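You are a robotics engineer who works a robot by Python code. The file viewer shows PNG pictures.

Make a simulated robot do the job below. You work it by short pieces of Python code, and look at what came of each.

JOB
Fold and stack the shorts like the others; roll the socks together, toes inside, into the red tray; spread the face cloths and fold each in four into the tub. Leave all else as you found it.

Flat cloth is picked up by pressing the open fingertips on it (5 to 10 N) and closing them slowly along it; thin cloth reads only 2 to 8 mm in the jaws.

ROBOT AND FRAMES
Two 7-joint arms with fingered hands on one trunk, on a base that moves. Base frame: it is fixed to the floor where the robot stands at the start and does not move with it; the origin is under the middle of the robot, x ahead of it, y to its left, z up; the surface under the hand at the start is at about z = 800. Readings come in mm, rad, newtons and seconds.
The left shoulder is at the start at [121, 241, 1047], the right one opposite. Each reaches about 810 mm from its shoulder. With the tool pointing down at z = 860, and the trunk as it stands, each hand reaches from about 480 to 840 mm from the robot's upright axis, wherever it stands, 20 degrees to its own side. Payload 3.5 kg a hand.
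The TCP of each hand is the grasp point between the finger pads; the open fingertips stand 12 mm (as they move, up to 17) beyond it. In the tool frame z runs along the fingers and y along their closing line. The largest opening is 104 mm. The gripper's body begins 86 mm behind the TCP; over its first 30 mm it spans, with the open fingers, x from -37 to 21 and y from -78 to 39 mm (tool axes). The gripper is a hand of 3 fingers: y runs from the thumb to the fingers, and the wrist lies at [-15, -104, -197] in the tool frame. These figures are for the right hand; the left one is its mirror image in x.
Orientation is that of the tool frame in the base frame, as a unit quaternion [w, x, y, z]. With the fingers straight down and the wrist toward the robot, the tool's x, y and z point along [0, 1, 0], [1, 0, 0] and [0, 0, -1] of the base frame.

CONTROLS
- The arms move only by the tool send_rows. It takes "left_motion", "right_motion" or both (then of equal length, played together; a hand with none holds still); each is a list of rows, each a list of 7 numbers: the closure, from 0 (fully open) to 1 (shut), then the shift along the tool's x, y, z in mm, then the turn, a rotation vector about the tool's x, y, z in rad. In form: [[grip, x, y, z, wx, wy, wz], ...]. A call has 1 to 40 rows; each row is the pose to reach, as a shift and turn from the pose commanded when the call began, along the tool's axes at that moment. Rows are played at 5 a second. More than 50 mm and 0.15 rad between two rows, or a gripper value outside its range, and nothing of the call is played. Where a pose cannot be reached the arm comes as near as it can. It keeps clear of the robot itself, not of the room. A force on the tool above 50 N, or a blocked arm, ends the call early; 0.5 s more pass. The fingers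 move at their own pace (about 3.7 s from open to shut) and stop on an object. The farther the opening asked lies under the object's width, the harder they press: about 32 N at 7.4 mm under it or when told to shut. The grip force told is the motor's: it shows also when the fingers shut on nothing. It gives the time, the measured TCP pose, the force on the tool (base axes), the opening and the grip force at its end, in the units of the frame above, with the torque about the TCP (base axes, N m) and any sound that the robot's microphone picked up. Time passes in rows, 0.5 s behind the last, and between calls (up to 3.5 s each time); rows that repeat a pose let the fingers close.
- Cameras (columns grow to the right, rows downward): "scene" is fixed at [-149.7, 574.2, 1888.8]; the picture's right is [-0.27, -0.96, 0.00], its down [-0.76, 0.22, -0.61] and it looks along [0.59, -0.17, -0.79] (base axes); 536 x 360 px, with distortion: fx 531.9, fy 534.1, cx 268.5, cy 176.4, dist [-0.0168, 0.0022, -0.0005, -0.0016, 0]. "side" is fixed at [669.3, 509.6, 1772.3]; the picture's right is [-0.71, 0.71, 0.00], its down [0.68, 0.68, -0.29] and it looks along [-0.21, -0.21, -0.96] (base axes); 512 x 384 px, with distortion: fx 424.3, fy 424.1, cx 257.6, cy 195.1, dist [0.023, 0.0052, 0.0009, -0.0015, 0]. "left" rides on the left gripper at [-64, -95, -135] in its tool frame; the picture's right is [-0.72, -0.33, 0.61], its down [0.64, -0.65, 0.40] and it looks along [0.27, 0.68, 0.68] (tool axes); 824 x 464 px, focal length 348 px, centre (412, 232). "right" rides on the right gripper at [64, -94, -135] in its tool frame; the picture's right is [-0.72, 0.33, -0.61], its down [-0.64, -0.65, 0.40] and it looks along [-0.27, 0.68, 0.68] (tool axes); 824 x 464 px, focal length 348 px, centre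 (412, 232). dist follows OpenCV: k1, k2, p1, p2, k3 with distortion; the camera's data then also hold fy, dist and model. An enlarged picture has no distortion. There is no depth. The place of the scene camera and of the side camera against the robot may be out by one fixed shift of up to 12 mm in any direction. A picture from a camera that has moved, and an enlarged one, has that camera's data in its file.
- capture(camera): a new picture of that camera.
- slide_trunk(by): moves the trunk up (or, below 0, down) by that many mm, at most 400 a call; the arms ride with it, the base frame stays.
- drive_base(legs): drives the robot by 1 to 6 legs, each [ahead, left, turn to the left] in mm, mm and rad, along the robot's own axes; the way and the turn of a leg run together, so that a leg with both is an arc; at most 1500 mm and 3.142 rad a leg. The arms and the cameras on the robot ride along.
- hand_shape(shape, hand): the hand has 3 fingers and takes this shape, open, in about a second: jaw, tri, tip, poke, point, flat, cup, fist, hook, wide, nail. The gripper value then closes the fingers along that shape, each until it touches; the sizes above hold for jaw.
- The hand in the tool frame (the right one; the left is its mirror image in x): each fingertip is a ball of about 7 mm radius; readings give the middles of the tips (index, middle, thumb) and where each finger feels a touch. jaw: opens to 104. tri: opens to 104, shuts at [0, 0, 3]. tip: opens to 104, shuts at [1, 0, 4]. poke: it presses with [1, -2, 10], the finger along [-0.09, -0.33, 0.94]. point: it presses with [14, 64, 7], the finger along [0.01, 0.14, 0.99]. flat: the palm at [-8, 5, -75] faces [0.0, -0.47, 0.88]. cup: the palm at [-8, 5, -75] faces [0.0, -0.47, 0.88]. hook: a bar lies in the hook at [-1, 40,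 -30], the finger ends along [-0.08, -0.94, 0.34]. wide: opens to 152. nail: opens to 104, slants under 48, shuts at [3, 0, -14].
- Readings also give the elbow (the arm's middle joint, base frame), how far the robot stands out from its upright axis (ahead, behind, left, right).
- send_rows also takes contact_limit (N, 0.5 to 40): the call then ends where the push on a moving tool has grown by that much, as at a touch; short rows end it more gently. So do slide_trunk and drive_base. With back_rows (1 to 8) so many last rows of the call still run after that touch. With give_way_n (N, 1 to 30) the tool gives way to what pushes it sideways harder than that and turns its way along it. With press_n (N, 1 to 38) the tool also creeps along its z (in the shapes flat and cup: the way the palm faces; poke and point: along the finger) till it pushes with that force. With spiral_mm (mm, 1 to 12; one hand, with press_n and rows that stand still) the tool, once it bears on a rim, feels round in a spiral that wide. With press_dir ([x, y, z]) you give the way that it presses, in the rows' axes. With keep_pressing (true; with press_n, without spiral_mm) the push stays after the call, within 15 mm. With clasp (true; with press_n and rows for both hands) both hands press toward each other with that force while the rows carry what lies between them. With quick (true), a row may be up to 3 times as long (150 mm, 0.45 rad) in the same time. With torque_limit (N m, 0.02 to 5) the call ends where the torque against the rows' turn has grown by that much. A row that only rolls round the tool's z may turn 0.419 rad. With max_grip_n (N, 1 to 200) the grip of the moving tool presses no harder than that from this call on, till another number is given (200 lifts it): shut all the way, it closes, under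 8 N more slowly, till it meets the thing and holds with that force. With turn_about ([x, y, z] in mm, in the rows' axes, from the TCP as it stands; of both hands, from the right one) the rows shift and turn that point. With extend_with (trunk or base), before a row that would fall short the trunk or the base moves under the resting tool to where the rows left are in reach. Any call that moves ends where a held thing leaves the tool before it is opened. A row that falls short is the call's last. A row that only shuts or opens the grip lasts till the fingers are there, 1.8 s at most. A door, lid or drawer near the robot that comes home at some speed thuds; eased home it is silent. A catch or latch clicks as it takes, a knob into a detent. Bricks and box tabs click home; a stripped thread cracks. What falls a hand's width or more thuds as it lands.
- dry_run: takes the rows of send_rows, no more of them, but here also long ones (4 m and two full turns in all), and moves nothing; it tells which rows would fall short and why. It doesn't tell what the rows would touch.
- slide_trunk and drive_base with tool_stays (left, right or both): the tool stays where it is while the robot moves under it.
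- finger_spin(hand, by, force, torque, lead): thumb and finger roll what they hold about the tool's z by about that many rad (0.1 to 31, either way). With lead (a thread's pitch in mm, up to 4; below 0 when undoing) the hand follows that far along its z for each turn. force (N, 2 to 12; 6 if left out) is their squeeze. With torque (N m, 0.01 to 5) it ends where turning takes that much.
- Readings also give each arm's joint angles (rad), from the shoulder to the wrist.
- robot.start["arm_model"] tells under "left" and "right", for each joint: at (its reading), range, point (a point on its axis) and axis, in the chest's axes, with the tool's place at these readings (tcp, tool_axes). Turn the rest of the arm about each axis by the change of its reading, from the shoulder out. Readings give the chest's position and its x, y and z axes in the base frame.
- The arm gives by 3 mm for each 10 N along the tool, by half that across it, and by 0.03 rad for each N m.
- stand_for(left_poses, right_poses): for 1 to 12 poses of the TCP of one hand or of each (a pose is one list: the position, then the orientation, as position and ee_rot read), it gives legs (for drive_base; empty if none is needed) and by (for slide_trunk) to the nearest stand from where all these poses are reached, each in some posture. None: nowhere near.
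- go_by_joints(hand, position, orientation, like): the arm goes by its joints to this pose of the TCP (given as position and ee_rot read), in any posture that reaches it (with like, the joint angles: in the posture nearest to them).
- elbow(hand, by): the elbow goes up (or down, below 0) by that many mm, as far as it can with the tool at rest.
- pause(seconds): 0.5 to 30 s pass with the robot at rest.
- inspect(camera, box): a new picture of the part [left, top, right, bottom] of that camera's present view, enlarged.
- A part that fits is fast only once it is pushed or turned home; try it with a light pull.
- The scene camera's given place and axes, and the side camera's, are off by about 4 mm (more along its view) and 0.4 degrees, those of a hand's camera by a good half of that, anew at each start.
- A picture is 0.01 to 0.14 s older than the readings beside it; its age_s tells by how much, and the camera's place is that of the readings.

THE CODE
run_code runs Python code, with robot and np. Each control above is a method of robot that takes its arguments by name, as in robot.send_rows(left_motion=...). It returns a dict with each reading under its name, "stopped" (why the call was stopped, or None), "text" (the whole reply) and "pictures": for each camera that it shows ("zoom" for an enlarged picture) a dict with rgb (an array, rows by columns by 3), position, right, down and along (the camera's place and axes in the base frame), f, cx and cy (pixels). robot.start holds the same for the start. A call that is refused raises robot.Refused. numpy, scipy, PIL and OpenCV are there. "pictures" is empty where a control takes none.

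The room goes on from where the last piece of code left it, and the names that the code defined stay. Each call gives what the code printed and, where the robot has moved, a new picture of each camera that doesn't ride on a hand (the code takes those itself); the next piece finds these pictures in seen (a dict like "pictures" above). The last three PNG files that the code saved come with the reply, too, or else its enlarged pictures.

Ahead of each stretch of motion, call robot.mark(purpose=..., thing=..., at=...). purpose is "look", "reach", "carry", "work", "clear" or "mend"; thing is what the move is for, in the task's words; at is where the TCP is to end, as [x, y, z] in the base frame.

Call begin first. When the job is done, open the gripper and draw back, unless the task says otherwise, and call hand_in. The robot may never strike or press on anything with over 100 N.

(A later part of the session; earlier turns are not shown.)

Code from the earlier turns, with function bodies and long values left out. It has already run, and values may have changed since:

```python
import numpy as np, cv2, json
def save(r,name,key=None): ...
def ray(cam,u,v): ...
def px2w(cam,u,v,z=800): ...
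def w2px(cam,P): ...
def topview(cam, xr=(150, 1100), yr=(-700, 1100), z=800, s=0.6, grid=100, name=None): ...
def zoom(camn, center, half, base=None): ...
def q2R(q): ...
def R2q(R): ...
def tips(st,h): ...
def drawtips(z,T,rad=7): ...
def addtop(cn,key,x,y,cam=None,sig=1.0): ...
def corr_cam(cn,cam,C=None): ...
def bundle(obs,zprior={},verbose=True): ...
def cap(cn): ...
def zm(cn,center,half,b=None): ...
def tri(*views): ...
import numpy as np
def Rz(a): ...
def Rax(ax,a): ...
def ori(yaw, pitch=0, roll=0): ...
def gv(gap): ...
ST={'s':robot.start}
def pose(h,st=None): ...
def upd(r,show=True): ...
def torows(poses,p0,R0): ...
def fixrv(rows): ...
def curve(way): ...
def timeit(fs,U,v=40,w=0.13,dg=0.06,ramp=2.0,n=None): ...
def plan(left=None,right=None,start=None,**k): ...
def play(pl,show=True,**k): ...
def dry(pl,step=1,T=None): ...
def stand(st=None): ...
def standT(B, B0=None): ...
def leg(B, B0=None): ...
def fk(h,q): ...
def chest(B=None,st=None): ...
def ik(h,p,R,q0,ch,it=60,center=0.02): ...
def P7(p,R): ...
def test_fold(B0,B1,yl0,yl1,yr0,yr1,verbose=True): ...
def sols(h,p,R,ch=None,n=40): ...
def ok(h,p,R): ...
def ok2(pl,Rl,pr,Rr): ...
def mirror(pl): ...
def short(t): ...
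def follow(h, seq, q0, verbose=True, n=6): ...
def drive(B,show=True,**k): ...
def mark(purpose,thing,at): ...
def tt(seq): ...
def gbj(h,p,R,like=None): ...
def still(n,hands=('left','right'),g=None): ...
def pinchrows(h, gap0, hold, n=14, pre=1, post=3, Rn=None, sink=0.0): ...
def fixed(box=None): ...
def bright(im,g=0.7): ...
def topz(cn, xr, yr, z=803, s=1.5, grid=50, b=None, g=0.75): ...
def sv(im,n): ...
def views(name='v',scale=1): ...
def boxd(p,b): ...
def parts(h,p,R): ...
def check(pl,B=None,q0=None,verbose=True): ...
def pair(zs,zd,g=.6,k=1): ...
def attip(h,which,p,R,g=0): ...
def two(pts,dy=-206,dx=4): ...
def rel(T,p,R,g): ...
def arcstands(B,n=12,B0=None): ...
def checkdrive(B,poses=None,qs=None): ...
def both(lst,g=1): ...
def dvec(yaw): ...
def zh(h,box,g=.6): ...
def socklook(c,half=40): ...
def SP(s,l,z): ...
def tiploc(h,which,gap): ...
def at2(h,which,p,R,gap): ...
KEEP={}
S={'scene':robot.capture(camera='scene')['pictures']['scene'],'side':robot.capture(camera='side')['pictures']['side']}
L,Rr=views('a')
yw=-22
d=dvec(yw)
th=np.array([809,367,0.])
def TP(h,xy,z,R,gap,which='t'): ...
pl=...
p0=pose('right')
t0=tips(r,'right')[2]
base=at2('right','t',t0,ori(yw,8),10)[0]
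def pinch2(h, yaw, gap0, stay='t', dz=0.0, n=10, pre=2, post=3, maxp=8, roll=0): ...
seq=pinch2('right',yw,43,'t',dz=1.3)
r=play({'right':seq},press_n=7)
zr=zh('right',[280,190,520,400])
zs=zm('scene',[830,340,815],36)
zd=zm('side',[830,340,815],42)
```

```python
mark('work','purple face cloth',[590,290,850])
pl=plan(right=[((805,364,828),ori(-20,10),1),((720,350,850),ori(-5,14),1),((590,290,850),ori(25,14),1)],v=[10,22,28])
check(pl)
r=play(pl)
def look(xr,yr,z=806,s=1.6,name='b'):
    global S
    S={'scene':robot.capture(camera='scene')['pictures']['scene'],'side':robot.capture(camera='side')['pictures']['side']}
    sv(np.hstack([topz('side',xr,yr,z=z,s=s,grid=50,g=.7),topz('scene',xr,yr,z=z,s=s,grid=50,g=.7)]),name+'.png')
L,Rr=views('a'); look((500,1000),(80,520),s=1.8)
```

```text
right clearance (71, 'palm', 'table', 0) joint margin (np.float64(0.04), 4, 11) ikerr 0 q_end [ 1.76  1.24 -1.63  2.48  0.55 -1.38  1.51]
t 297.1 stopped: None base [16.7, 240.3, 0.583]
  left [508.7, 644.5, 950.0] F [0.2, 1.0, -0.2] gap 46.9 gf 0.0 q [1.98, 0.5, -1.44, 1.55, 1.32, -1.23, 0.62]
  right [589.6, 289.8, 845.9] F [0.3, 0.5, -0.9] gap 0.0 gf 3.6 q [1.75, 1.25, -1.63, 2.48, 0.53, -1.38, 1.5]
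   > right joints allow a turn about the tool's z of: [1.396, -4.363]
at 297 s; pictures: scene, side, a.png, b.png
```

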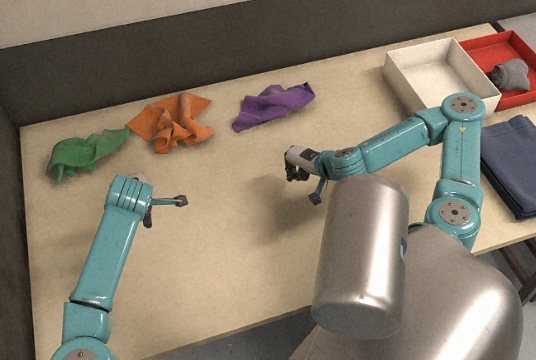

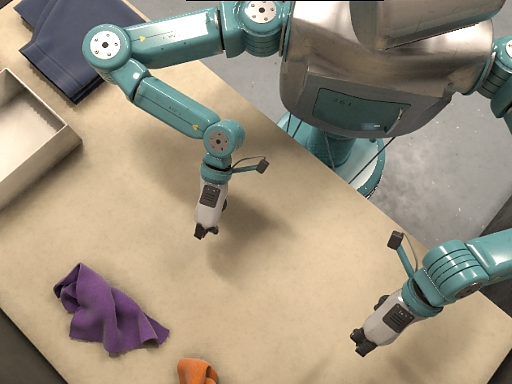

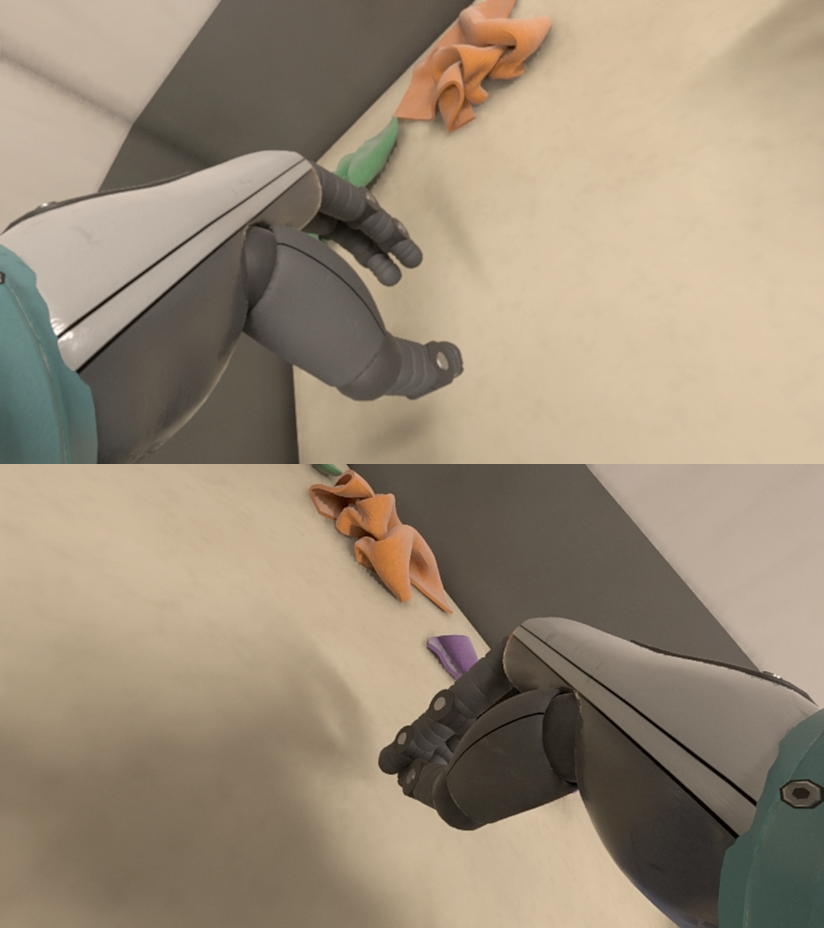

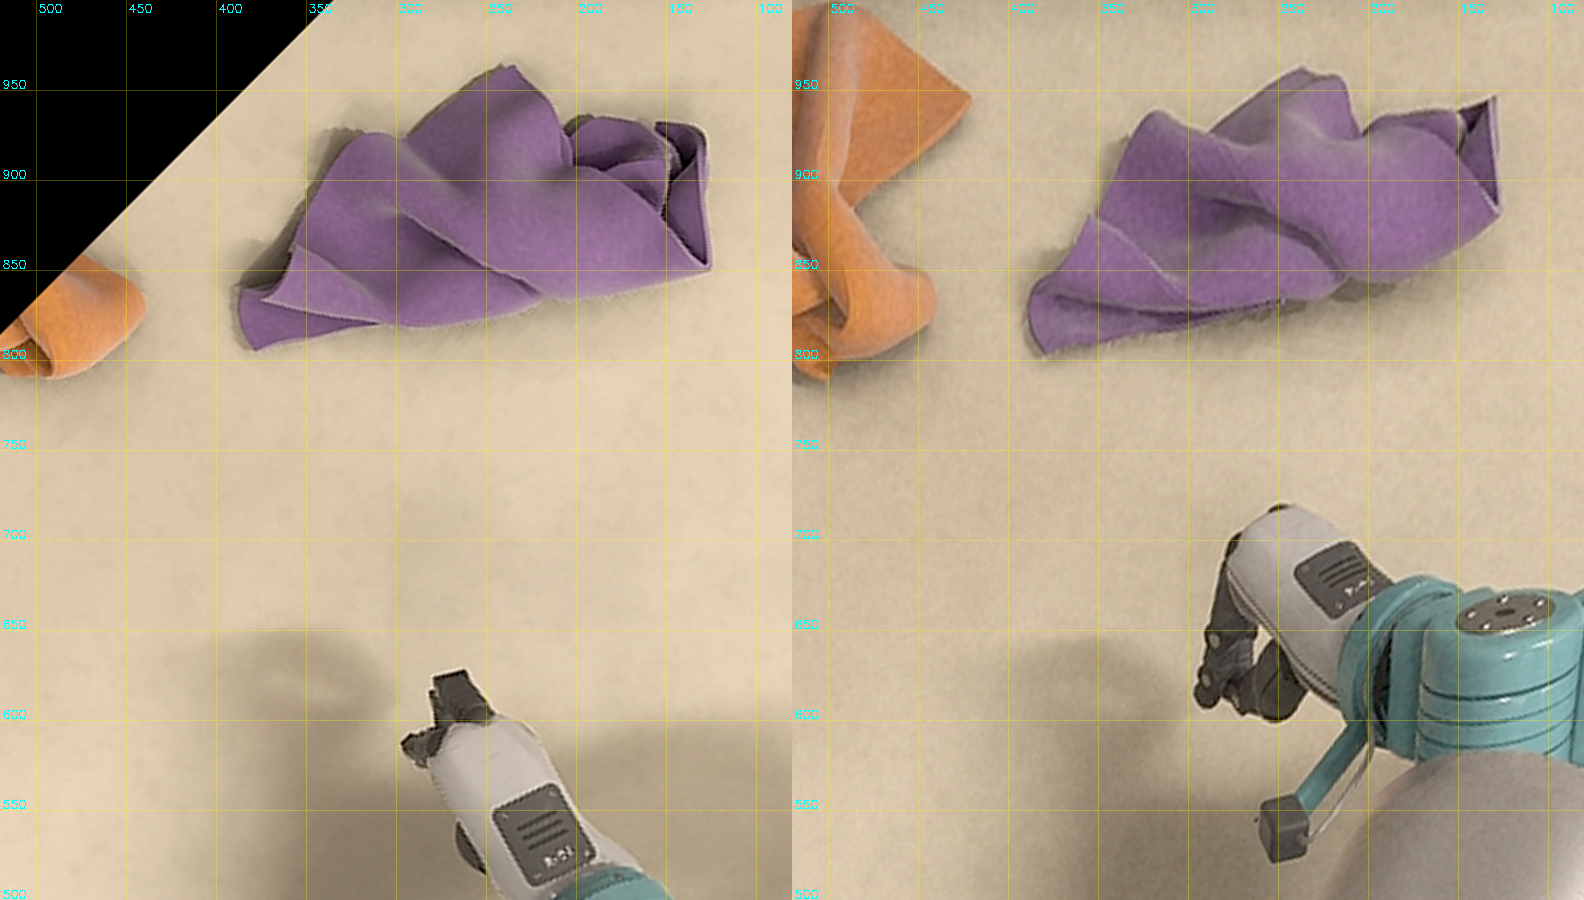

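```python
mark('mend','purple face cloth',[755,362,816])
th=np.array([816,366,0.])
pl=plan(right=[((700,345,870),ori(0,22),gv(40)),TP('right',th+[-6,1,0],838,ori(-22,30),40),TP('right',th,817,ori(-22,30),40)],v=[35,25,10])
check(pl)
r=play(pl); print(tips(r,'right').round(1))
zr=zh('right',[280,190,520,400]); sv(cv2.resize(bright(zr['rgb'],.6),None,fx=1.5,fy=1.5,interpolation=cv2.INTER_CUBIC),'a.png')
zs=zm('scene',[830,340,815],36); zd=zm('side',[830,340,815],42); sv(pair(zs,zd,k=1.3),'b.png')
```

```text
right clearance (69, 'palm', 'table', 18) joint margin (np.float64(0.04), 4, 0) ikerr 0 q_end [ 1.7   0.46 -1.65  1.11  0.35 -1.55  1.77]
t 301.1 stopped: None base [16.7, 240.3, 0.583]
  left [508.7, 644.3, 949.9] F [0.3, 0.6, -0.1] gap 46.9 gf 0.0 q [1.98, 0.49, -1.44, 1.55, 1.32, -1.23, 0.62]
  right [837.4, 356.4, 832.3] F [0.4, 1.2, -0.2] gap 38.0 gf 0.1 q [1.7, 0.46, -1.65, 1.1, 0.35, -1.55, 1.77]
   > right joints allow a turn about the tool's z of: [0.524, -2.269]
[[862.9 353.1 842.2]
 [856.9 336.4 842.9]
 [816.3 364.9 815.5]]
at 301 s; pictures: scene, side, a.png, b.png
```

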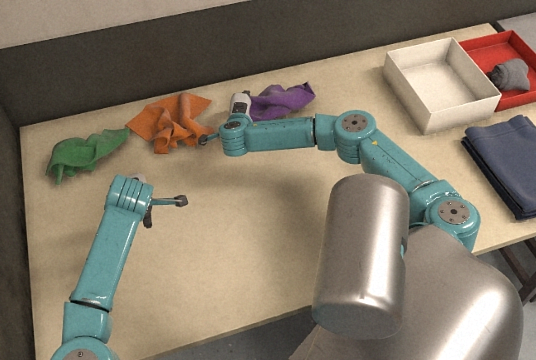

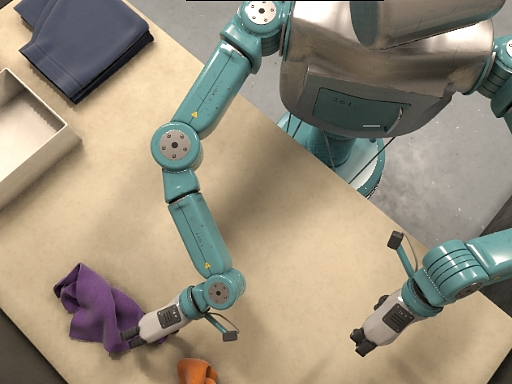

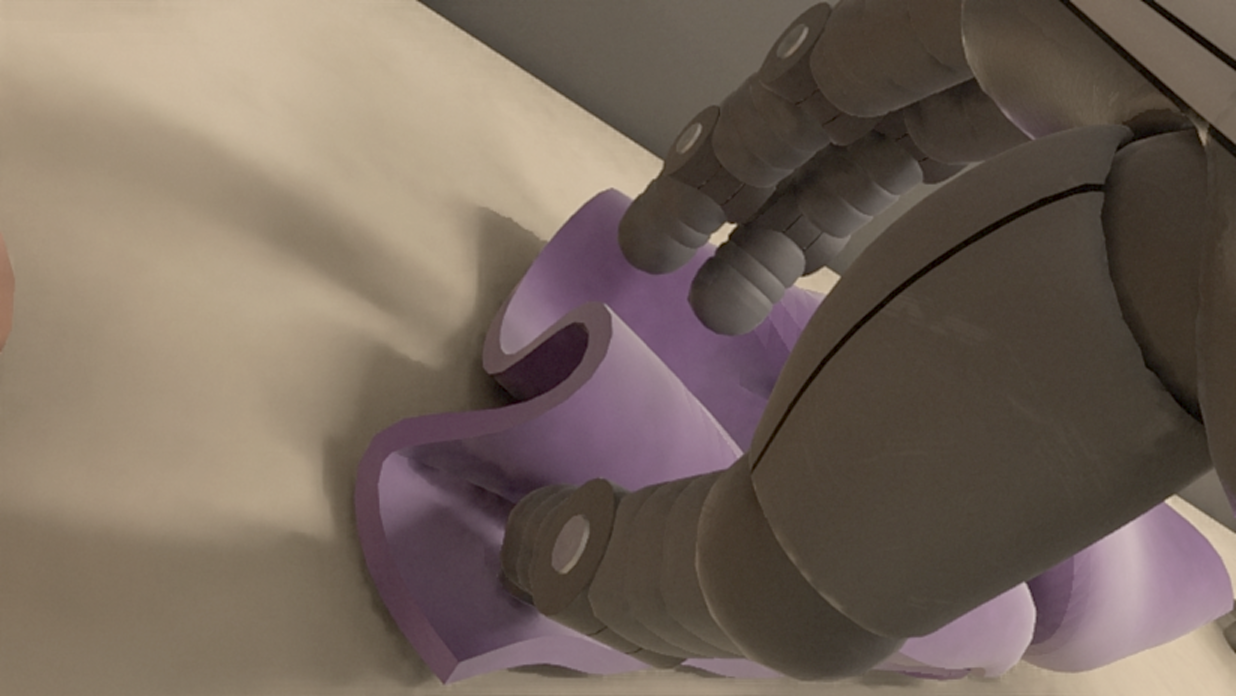

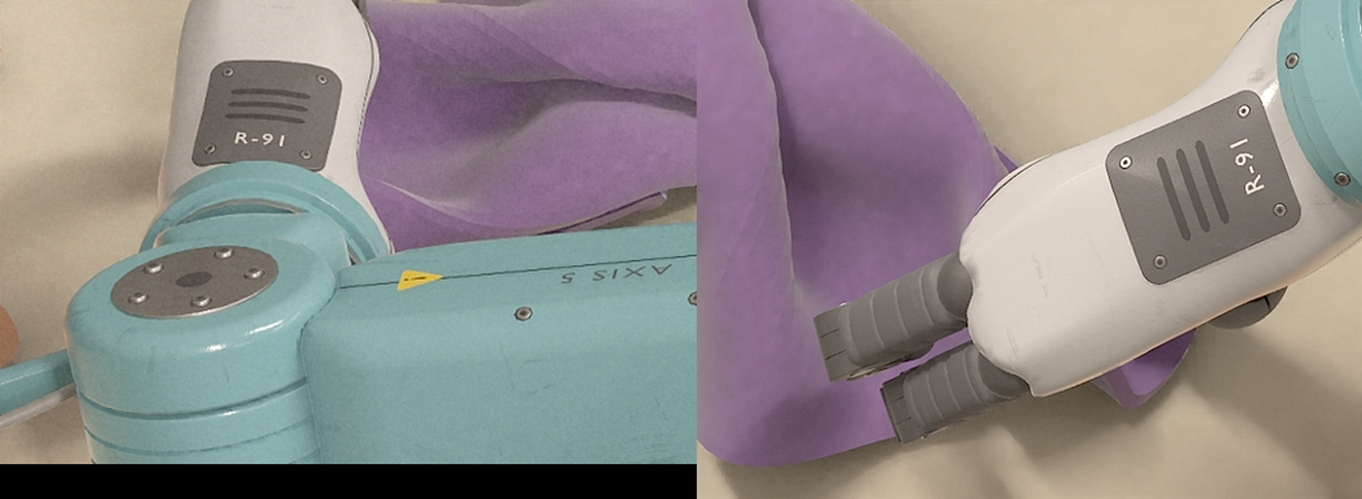

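```python
def pdir(h): return [float(a) for a in pose(h)[1].T@np.array([0,0,-1.])]
p0,R0=pose('right'); t0=p0+R0@tiploc('right','t',40)
seq=[(p0,R0,gv(40))]*3
pl=plan(right=[at2('right','t',t0+[-50,3,0],ori(-22,27),40),at2('right','t',t0+[-115,2,0],ori(-20,15),40)],v=11)
r=play({'right':seq+pl['right']},press_n=5,press_dir=pdir('right')); print(tips(r,'right').round(1))
zr=zh('right',[280,190,520,400]); sv(cv2.resize(bright(zr['rgb'],.6),None,fx=1.5,fy=1.5,interpolation=cv2.INTER_CUBIC),'a.png')
look((640,1000),(80,460),s=2.1)
```

```text
t 304.8 stopped: None base [16.7, 240.3, 0.583]
  left [508.6, 644.4, 950.1] F [0.8, 0.4, -0.3] gap 46.9 gf 0.0 q [1.98, 0.5, -1.44, 1.55, 1.32, -1.23, 0.62]
  right [726.1, 357.9, 822.1] F [0.9, 0.6, 1.6] gap 40.2 gf 0.1 q [1.65, 0.61, -1.5, 1.59, 0.54, -1.81, 1.82]
   > right joints allow a turn about the tool's z of: [1.396, -2.967]
[[753.3 354.9 825.3]
 [748.1 338.  825.7]
 [700.3 368.2 811.3]]
at 305 s; pictures: scene, side, a.png, b.png
```

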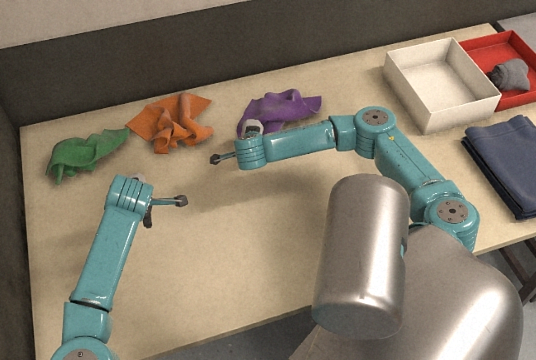

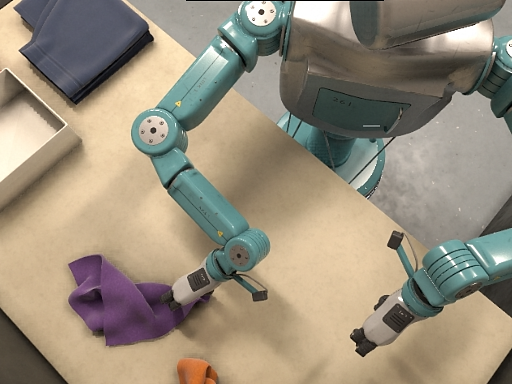

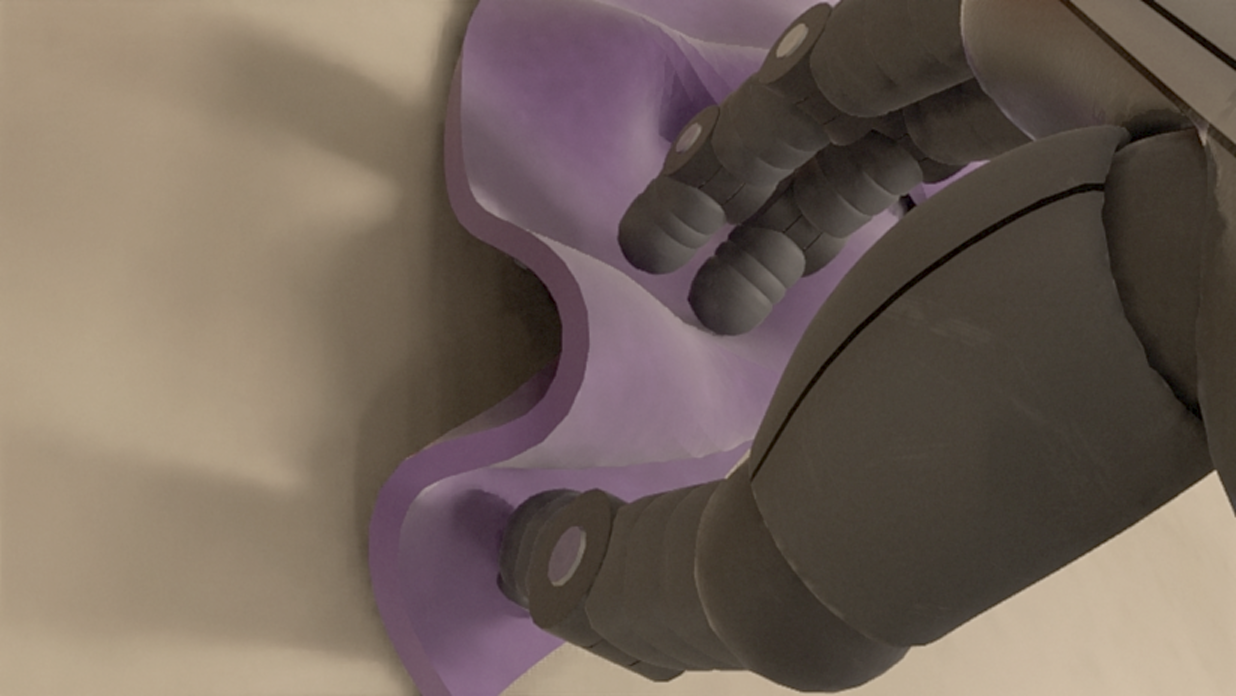

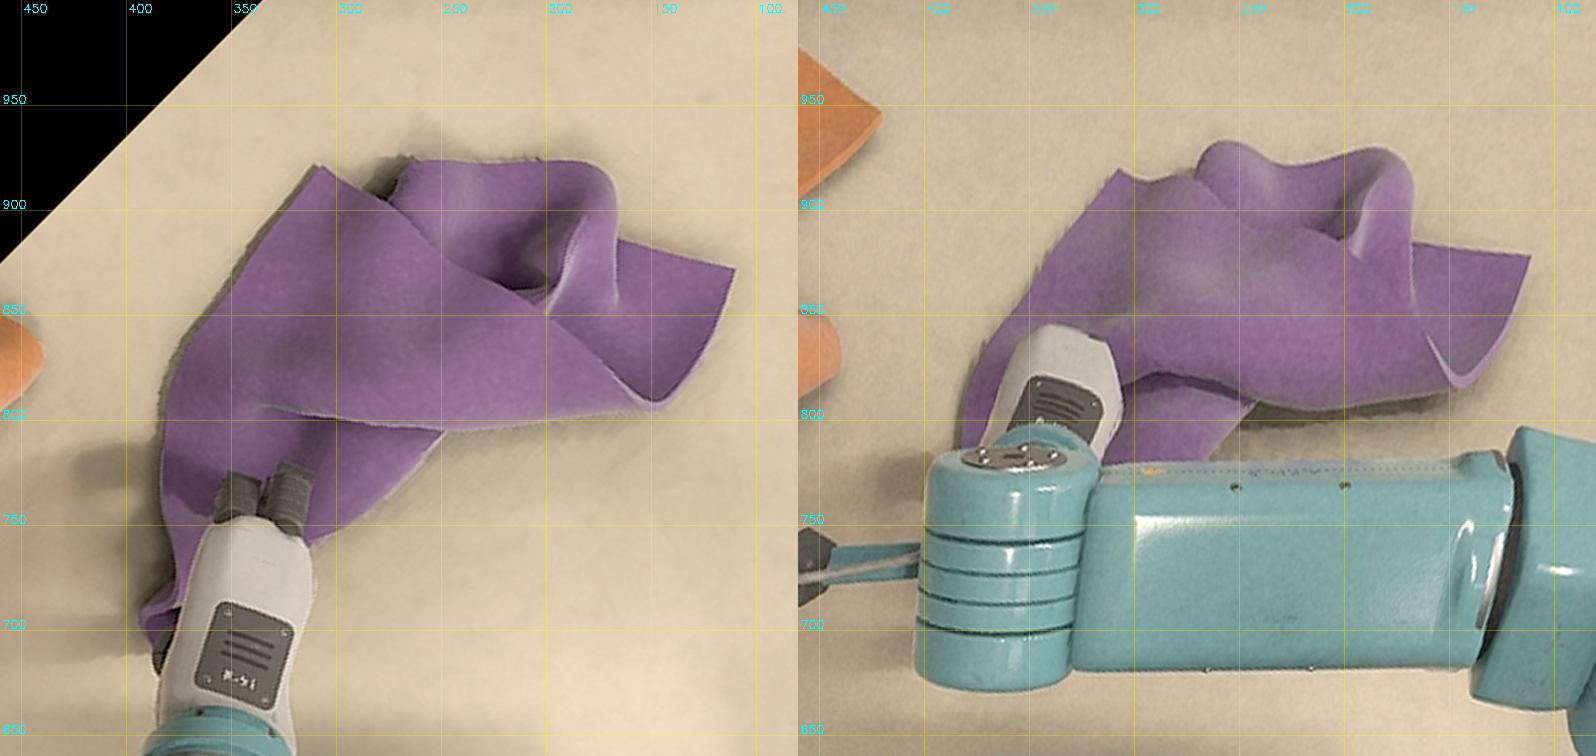

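```python
mark('reach','purple face cloth',[707,366,816])
p0,R0=pose('right'); t0=p0+R0@tiploc('right','t',40); yw=-22
seq=[at2('right','t',t0,ori(yw,pt),g) for pt,g in[(11,38),(7,36),(3,34),(0.5,34),(0.5,34),(0.5,34)]]
gl=np.linspace(34,0,10)[1:]
for g in gl:
    a=at2('right','t',t0,ori(yw,0.5),max(g+2,5)); seq.append((a[0],a[1],gv(g)))
seq+=[(seq[-1][0],seq[-1][1],1.0)]*3
r=play({'right':seq},press_n=7,press_dir=pdir('right'),max_grip_n=15); print(tips(r,'right').round(1), r['right_fingertips'])
zr=zh('right',[280,190,520,400])
p0,R0=pose('right')
mark('work','purple face cloth',[590,290,850])
r=play(plan(right=[(p0+[-6,0,12],ori(yw,3),1),(p0+[-25,-3,32],ori(-15,8),1)],v=9)); print(r['right_fingertips'])
zr2=zh('right',[280,190,520,400]); sv(pair(zr,zr2,g=.6,k=1),'a.png')
```

```text
t 309.3 stopped: None base [16.7, 240.3, 0.583]
  left [508.3, 644.2, 950.3] F [0.5, 0.8, -0.1] gap 46.9 gf 0.1 q [1.98, 0.5, -1.44, 1.55, 1.32, -1.23, 0.62]
  right [712.4, 362.5, 816.2] F [2.7, -1.0, 7.6] gap 14.3 gf 14.8 q [1.63, 0.62, -1.37, 1.51, 0.74, -1.78, 1.74]
   > right joints allow a turn about the tool's z of: [1.222, -2.618]
[[725.5 363.9 813.4]
 [721.4 346.8 812.9]
 [706.5 366.1 815.5]] [[6.2, 11.6, 2.9], [-11.2, 14.2, 3.5], [1.1, -6.8, 0.6]]
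t 311.0 stopped: None base [16.7, 240.3, 0.583]
  left [508.7, 644.3, 950.1] F [0.7, 0.4, 0.3] gap 46.9 gf 0.1 q [1.98, 0.5, -1.44, 1.55, 1.32, -1.23, 0.62]
  right [686.2, 360.0, 844.7] F [0.6, 0.1, -0.7] gap 12.7 gf 14.9 q [1.66, 0.67, -1.4, 1.75, 0.66, -1.86, 1.76]
   > right joints allow a turn about the tool's z of: [1.745, -3.316]
[[6.2, 11.6, 2.9], [-11.4, 13.6, 1.8], [1.1, -6.8, 0.6]]
at 311 s; pictures: scene, side, a.png
```

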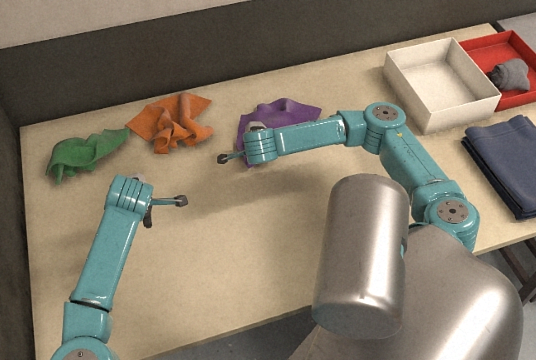

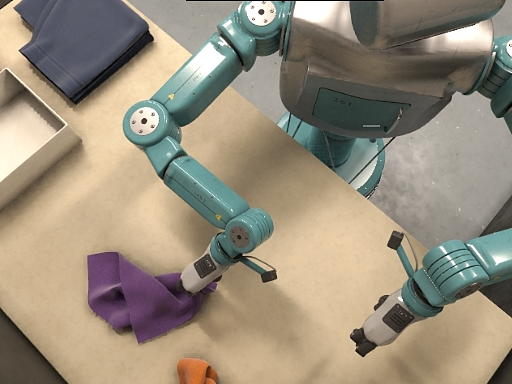

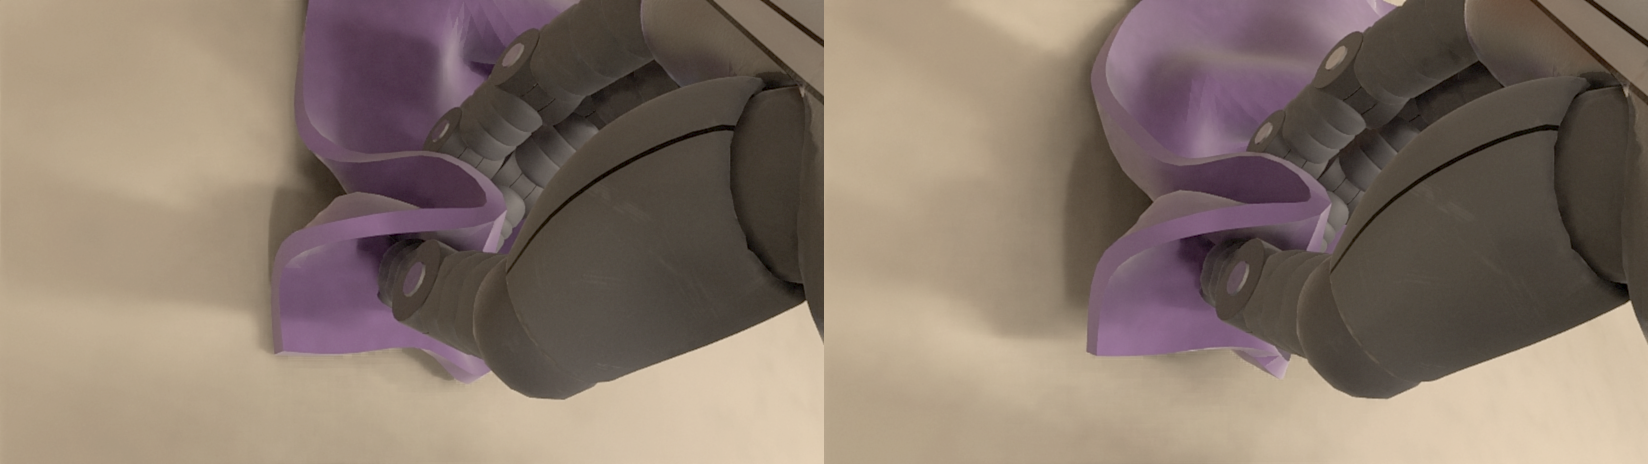

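```python
pl=plan(right=[((610,325,845),ori(15,4),1),((560,255,845),ori(50,0),1)],v=24)
q=check(pl)
B2=np.array([-5,255,14.])
checkdrive(B2,poses={'left':pose('left'),'right':pl['right'][-1]},qs={'left':ST['s']['left_joint angles'],'right':q['right']})
r=play(pl)
if r['right_finger_gap']>3:
    r=drive(B2)
L,Rr=views('a'); look((420,860),(0,460),s=1.75)
```

```text
right clearance (99, 'palm', 'table', 0) joint margin (np.float64(0.11), 4, 9) ikerr 0 q_end [ 1.61  1.45 -1.35  2.4   1.11 -1.08  0.76]
drive clearance (25, 'right', 'tcp', 'table') base x max (edge-corrected) 25
t 313.7 stopped: None base [16.7, 240.3, 0.583]
  left [508.7, 644.4, 950.0] F [0.3, 0.8, -0.2] gap 46.9 gf 0.0 q [1.98, 0.5, -1.44, 1.55, 1.32, -1.23, 0.62]
  right [560.9, 254.3, 845.3] F [0.8, 0.4, 0.1] gap 12.2 gf 15.2 q [1.59, 1.45, -1.33, 2.4, 1.12, -1.08, 0.75]
   > right joints allow a turn about the tool's z of: [2.094, -3.665]
t 315.5 stopped: None base [-2.9, 252.9, 0.248]
  left [593.5, 476.3, 950.2] F [0.0, 0.7, -0.3] gap 46.9 gf 0.0 q [1.98, 0.49, -1.44, 1.55, 1.32, -1.23, 0.62]
  right [515.2, 90.6, 845.4] F [0.3, 0.2, 0.0] gap 12.2 gf 15.3 q [1.59, 1.45, -1.33, 2.4, 1.12, -1.08, 0.75]
at 315 s; pictures: scene, side, a.png, b.png
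```

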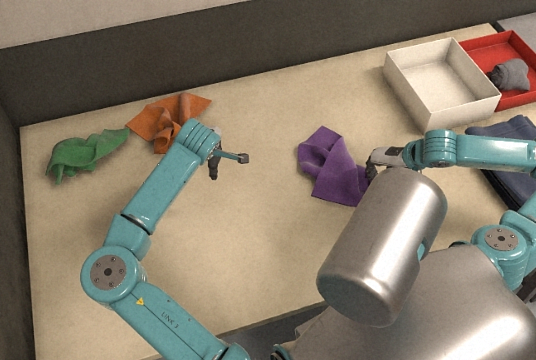

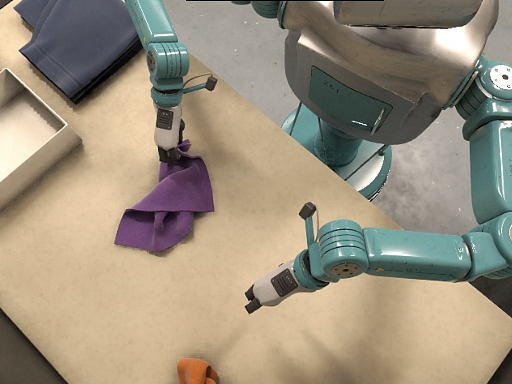

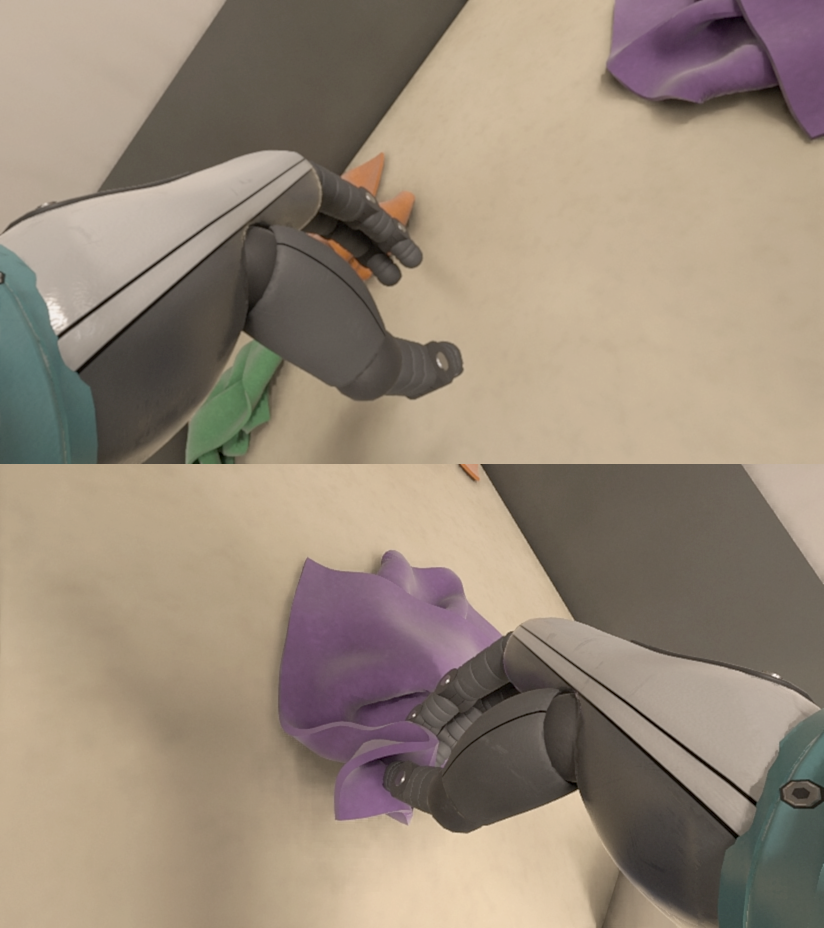

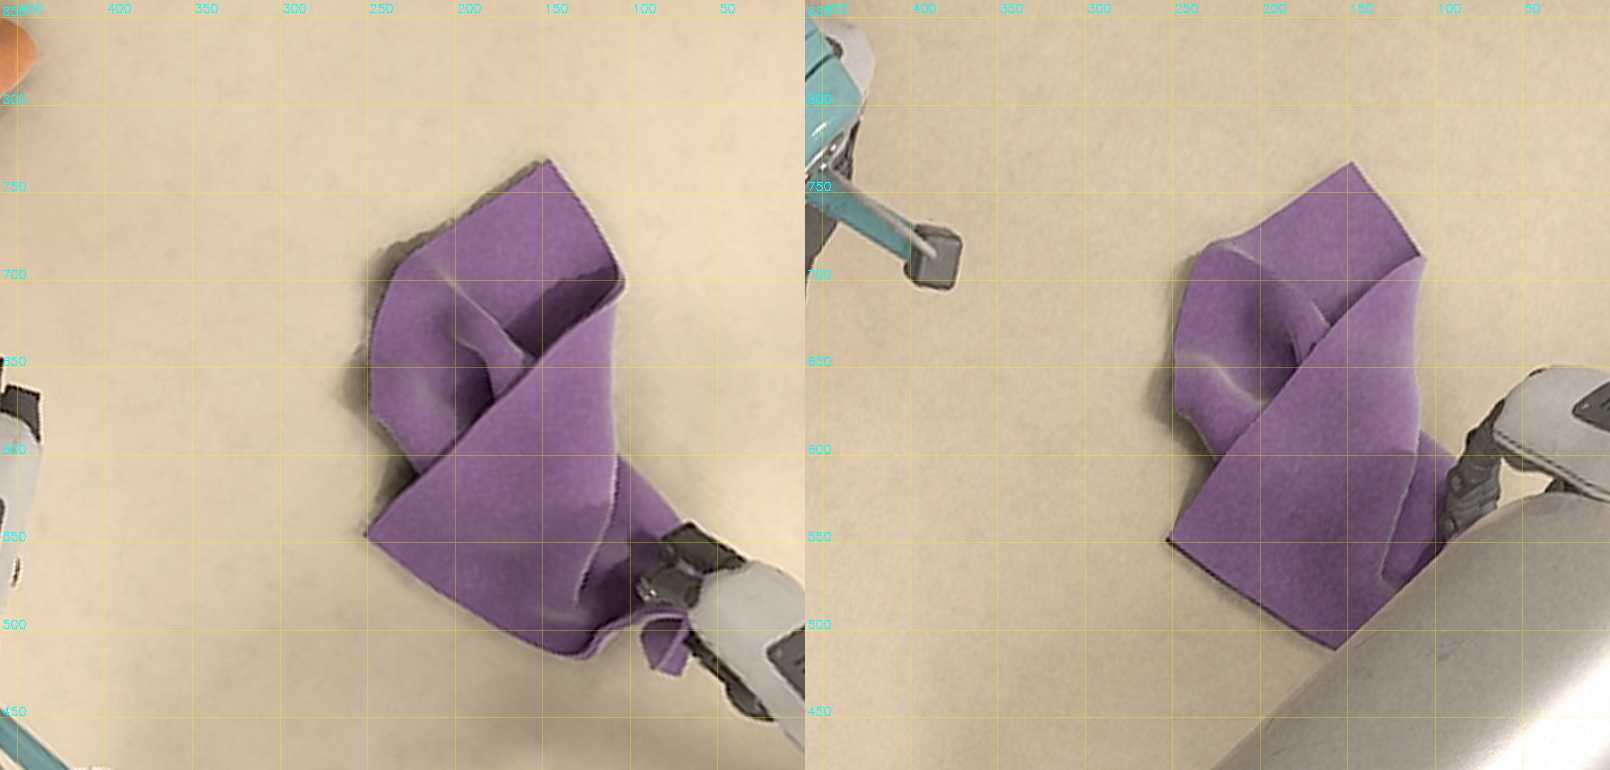

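```python
zr=zh('right',[260,70,460,190]); zl=zh('left',[680,40,824,160])
sv(pair(zr,zl,g=.6,k=1),'a.png')
zs=zm('scene',[560,210,805],30); zd=zm('side',[560,210,805],36); sv(pair(zs,zd,k=1.4),'b.png')
print(tri((Rr,307,94),(corr_cam('side',S['side']),214,210)))
```

```text
(array([552.6, 250.5, 806. ]), [0.3, 0.3])
at 315 s; pictures: a.png, b.png
```

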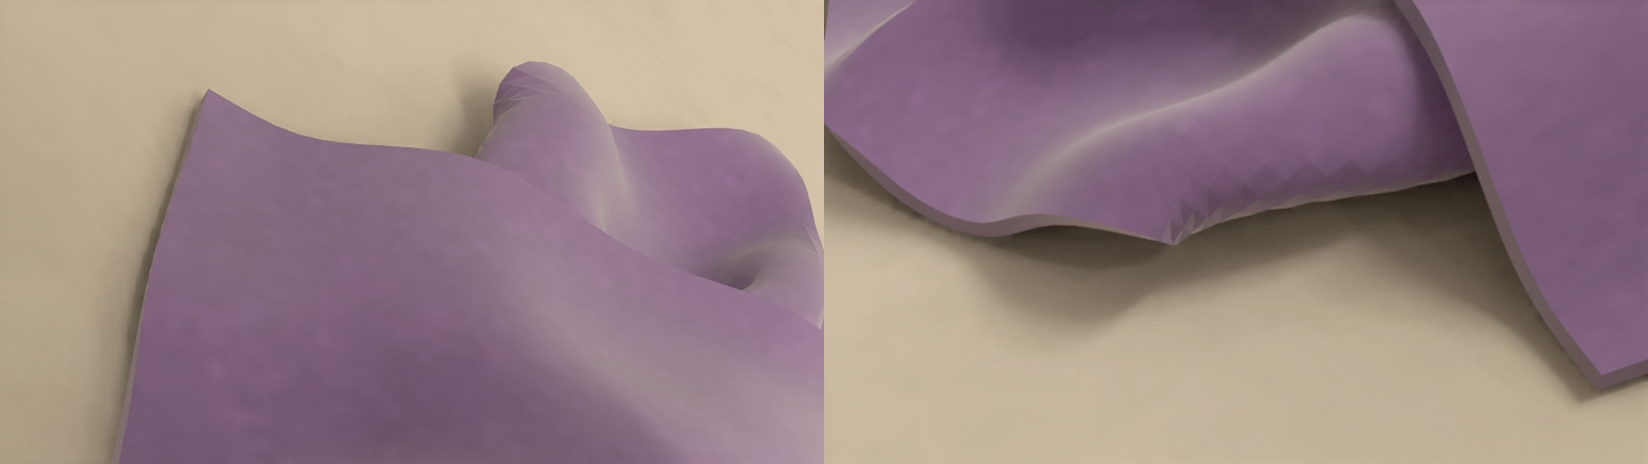

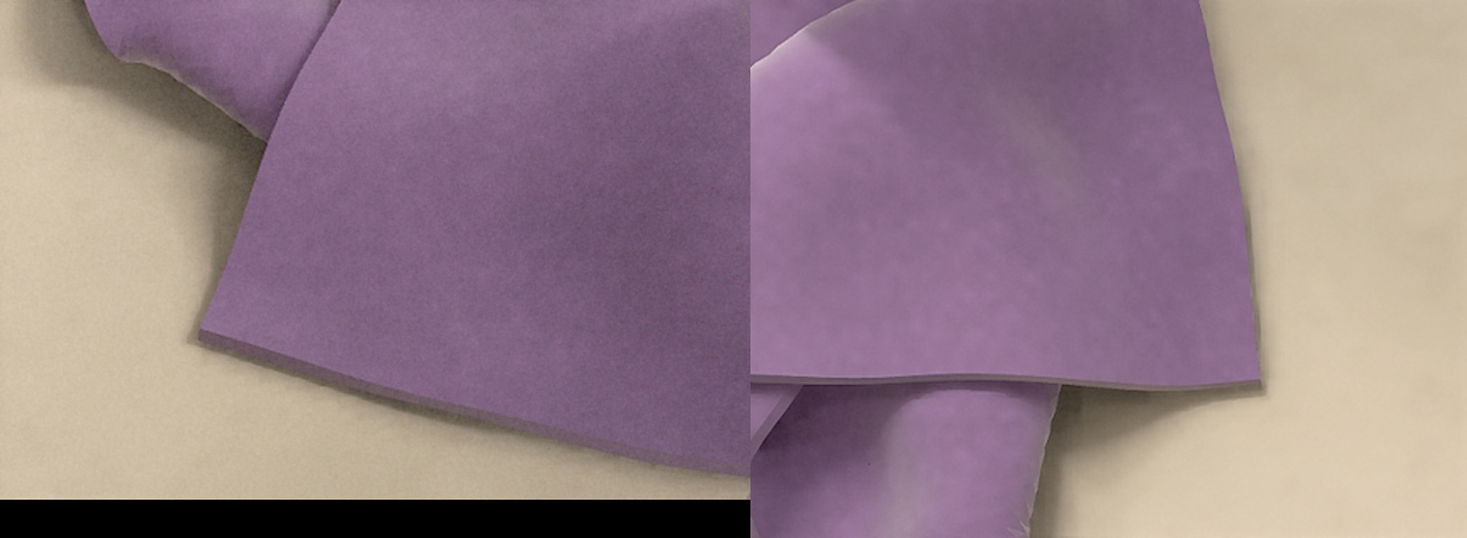

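```python
th=np.array([556,234,0.])
for yw in(-95,-103,-112):
    pl=plan(left=[((575,330,900),ori(-60),gv(32)),TP('left',th,845,ori(yw,.5),30),TP('left',th,817,ori(yw,.5),30)],v=[40,30,15])
    print(yw); check(pl)
print(dry(pl))
```

```text
-95
left clearance (77, 'palm', 'table', 16) joint margin (np.float64(0.13), 2, 13) ikerr 0 q_end [ 1.68 -0.28 -1.34  0.71  1.8  -1.25 -1.02]
-103
left clearance (77, 'palm', 'table', 16) joint margin (np.float64(0.03), 2, 15) ikerr 0 q_end [ 1.7  -0.37 -1.31  0.51  1.85 -1.36 -1.24]
-112
left clearance (77, 'palm', 'table', 17) joint margin (np.float64(0.03), 2, 14) ikerr 8 q_end [ 1.78 -0.37 -1.57  0.49  2.16 -1.38 -1.42]
left hand would fall short: row 15, 16, 17, 18 (row 15: joint 2 at its end (1 is at the shoulder); short by 4.0 mm and 0.07 rad; the last pose is in reach with the trunk moved by -50.0 mm; with extend_with the robot looks for a place from which the rows are in reach)
left fingertips at the last pose, as now bent (base frame): [[531.0, 188.0, 816.0], [547.0, 181.0, 817.0], [559.0, 241.0, 817.0]]
at 315 s; pictures: scene, side
```

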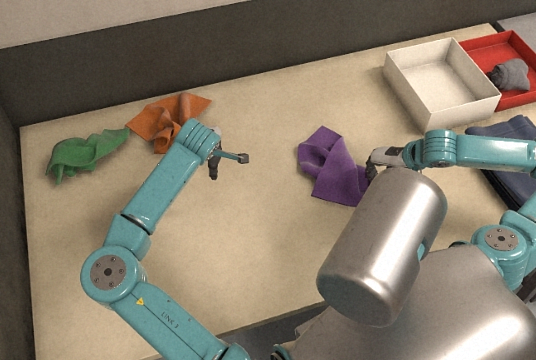

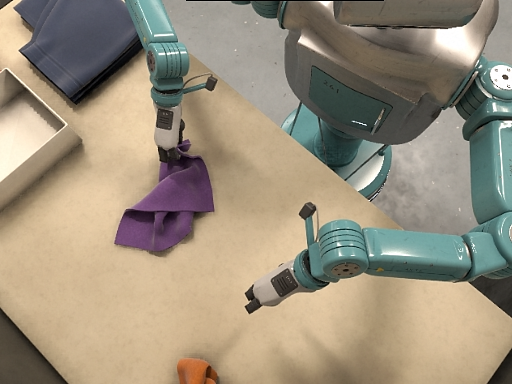

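```python
mark('reach','purple face cloth',[548,213,816])
B3=np.array([14,198,0.])
r=drive(B3,tool_stays='right')
yw=-110
pl=plan(left=[((590,245,890),ori(-70),gv(32)),TP('left',th,840,ori(yw,.5),30),TP('left',th,818,ori(yw,.5),30)],v=[40,30,12])
check(pl)
r=play(pl); print(tips(r,'left').round(1))
zl=zh('left',[304,190,544,400]); Rr=cap('right'); uv=w2px(Rr,[550,215,810])[0]; zr=zh('right',[int(uv[0]-90),int(uv[1]-50),int(uv[0]+90),int(uv[1]+50)])
sv(pair(zl,zr,g=.6),'a.png')
```

```text
t 318.1 stopped: None base [15.4, 197.3, -0.002]
  left [647.6, 266.7, 949.9] F [0.4, 0.6, -0.5] gap 46.9 gf 0.2 q [1.98, 0.49, -1.44, 1.55, 1.32, -1.23, 0.62]
  right [514.8, 90.1, 844.8] F [0.7, -0.5, -0.6] gap 12.2 gf 14.9 q [1.63, 0.81, -1.35, 2.22, 0.99, -1.28, 0.89]
left clearance (78, 'palm', 'table', 14) joint margin (np.float64(0.69), 6, 11) ikerr 0 q_end [ 1.64  0.37 -1.35  1.37  1.89 -1.3  -1.  ]
t 321.4 stopped: None base [15.4, 197.2, -0.002]
  left [548.1, 212.8, 820.7] F [0.8, 0.5, 0.4] gap 30.1 gf 0.0 q [1.63, 0.37, -1.34, 1.37, 1.88, -1.3, -1.0]
  right [514.7, 89.5, 844.7] F [0.4, -0.5, -0.6] gap 12.2 gf 14.6 q [1.62, 0.81, -1.35, 2.22, 0.99, -1.28, 0.89]
   > left joints allow a turn about the tool's z of: [1.92, -3.84]
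[[534.6 194.2 816.5]
 [550.6 188.5 817. ]
 [556.2 234.  817.3]]
at 321 s; pictures: scene, side, a.png
```

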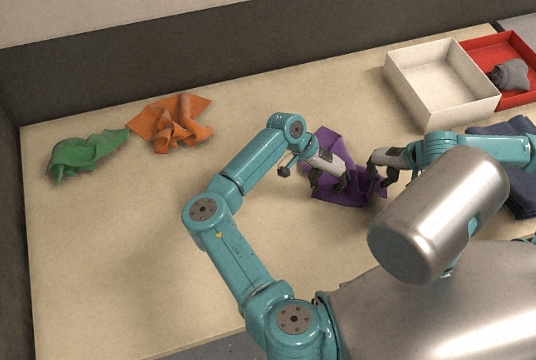

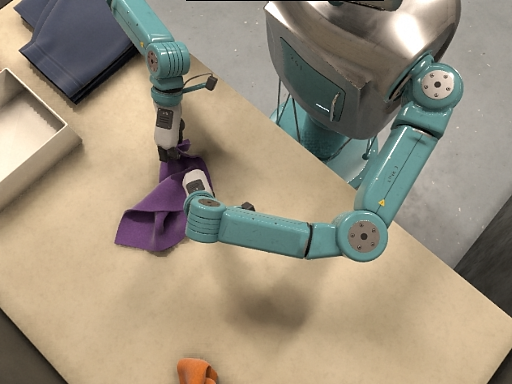

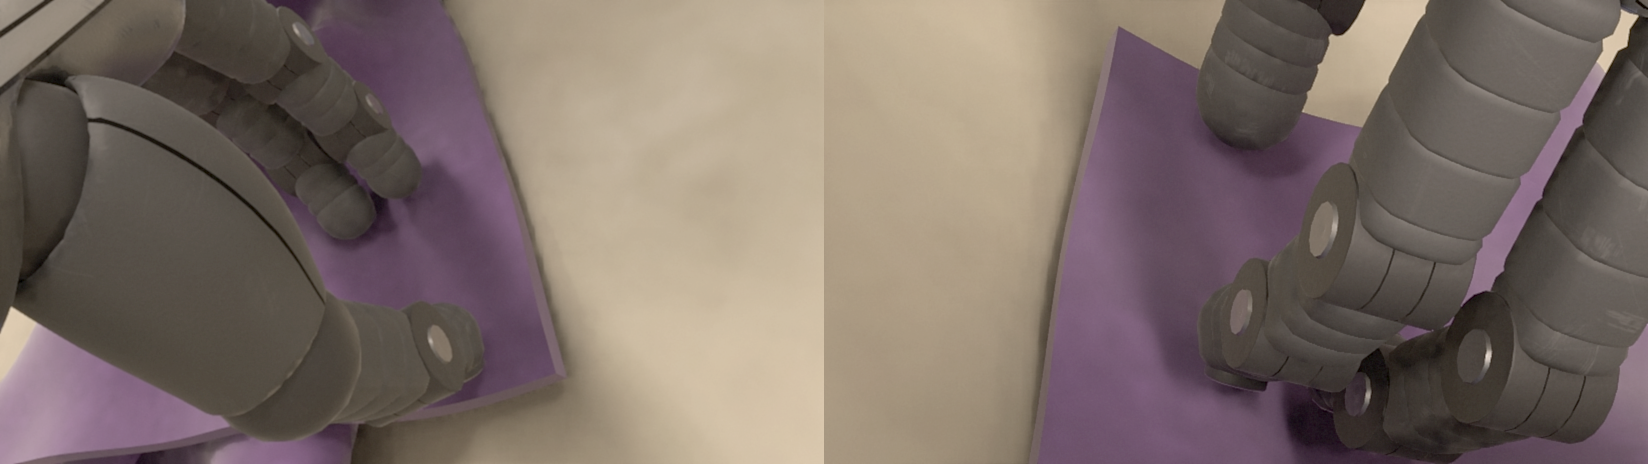

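```python
def pinch3(h,yaw,gap0,stay='f',n=8,pre=4,post=3,pit=0.5):
    p0,R0=pose(h); R=ori(yaw,pit); out=[]
    t0=p0+R0@tiploc(h,stay,gap0) if stay in 'tf' else p0
    for i,g in enumerate([gap0]*pre+list(np.linspace(gap0,0,n+1)[1:])):
        ge=max(g+(gap0/n*0.5 if i>=pre else 0),6)
        out.append((t0-R@tiploc(h,stay,ge) if stay in 'tf' else t0,R,gv(g)))
    return out+[(out[-1][0],R,1.0)]*post
r=play({'left':pinch3('left',yw,30,'f')},press_n=7,max_grip_n=15); print(r['left_fingertips'])
zl=zh('left',[304,190,544,400])
p0,R0=pose('left')
mark('work','purple face cloth',[700,300,1095])
r=play(plan(left=[(p0+[0,3,12],R0,1),(p0+[-2,14,36],ori(-100,3),1)],v=10)); print(r['left_fingertips'])
zl2=zh('left',[304,190,544,400]); sv(pair(zl,zl2,g=.6),'a.png')
```

```text
t 325.1 stopped: None base [15.4, 197.2, -0.002]
  left [545.1, 201.6, 814.2] F [0.3, 1.1, 6.2] gap 9.7 gf 14.9 q [1.62, 0.34, -1.34, 1.36, 1.86, -1.28, -0.99]
  right [514.3, 89.5, 845.0] F [0.5, -0.6, -0.5] gap 12.2 gf 14.7 q [1.62, 0.81, -1.35, 2.22, 0.99, -1.28, 0.89]
   > left joints allow a turn about the tool's z of: [1.396, -3.142]
[[-6.0, 11.5, 3.1], [11.3, 7.0, 1.4], [0.9, -5.5, -0.1]]
t 326.8 stopped: None base [15.4, 197.2, -0.002]
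  left [542.4, 215.5, 846.8] F [0.4, 0.0, -0.7] gap 4.4 gf 14.4 q [1.64, 0.46, -1.3, 1.52, 1.84, -1.21, -0.77]
  right [514.6, 89.4, 844.9] F [0.5, -0.2, -0.3] gap 12.2 gf 14.8 q [1.62, 0.81, -1.35, 2.22, 0.99, -1.28, 0.89]
   > left joints allow a turn about the tool's z of: [2.094, -4.014]
[[-6.3, 9.4, 4.4], [10.1, 5.0, 1.2], [1.1, -3.7, 0.8]]
at 327 s; pictures: scene, side, a.png
```

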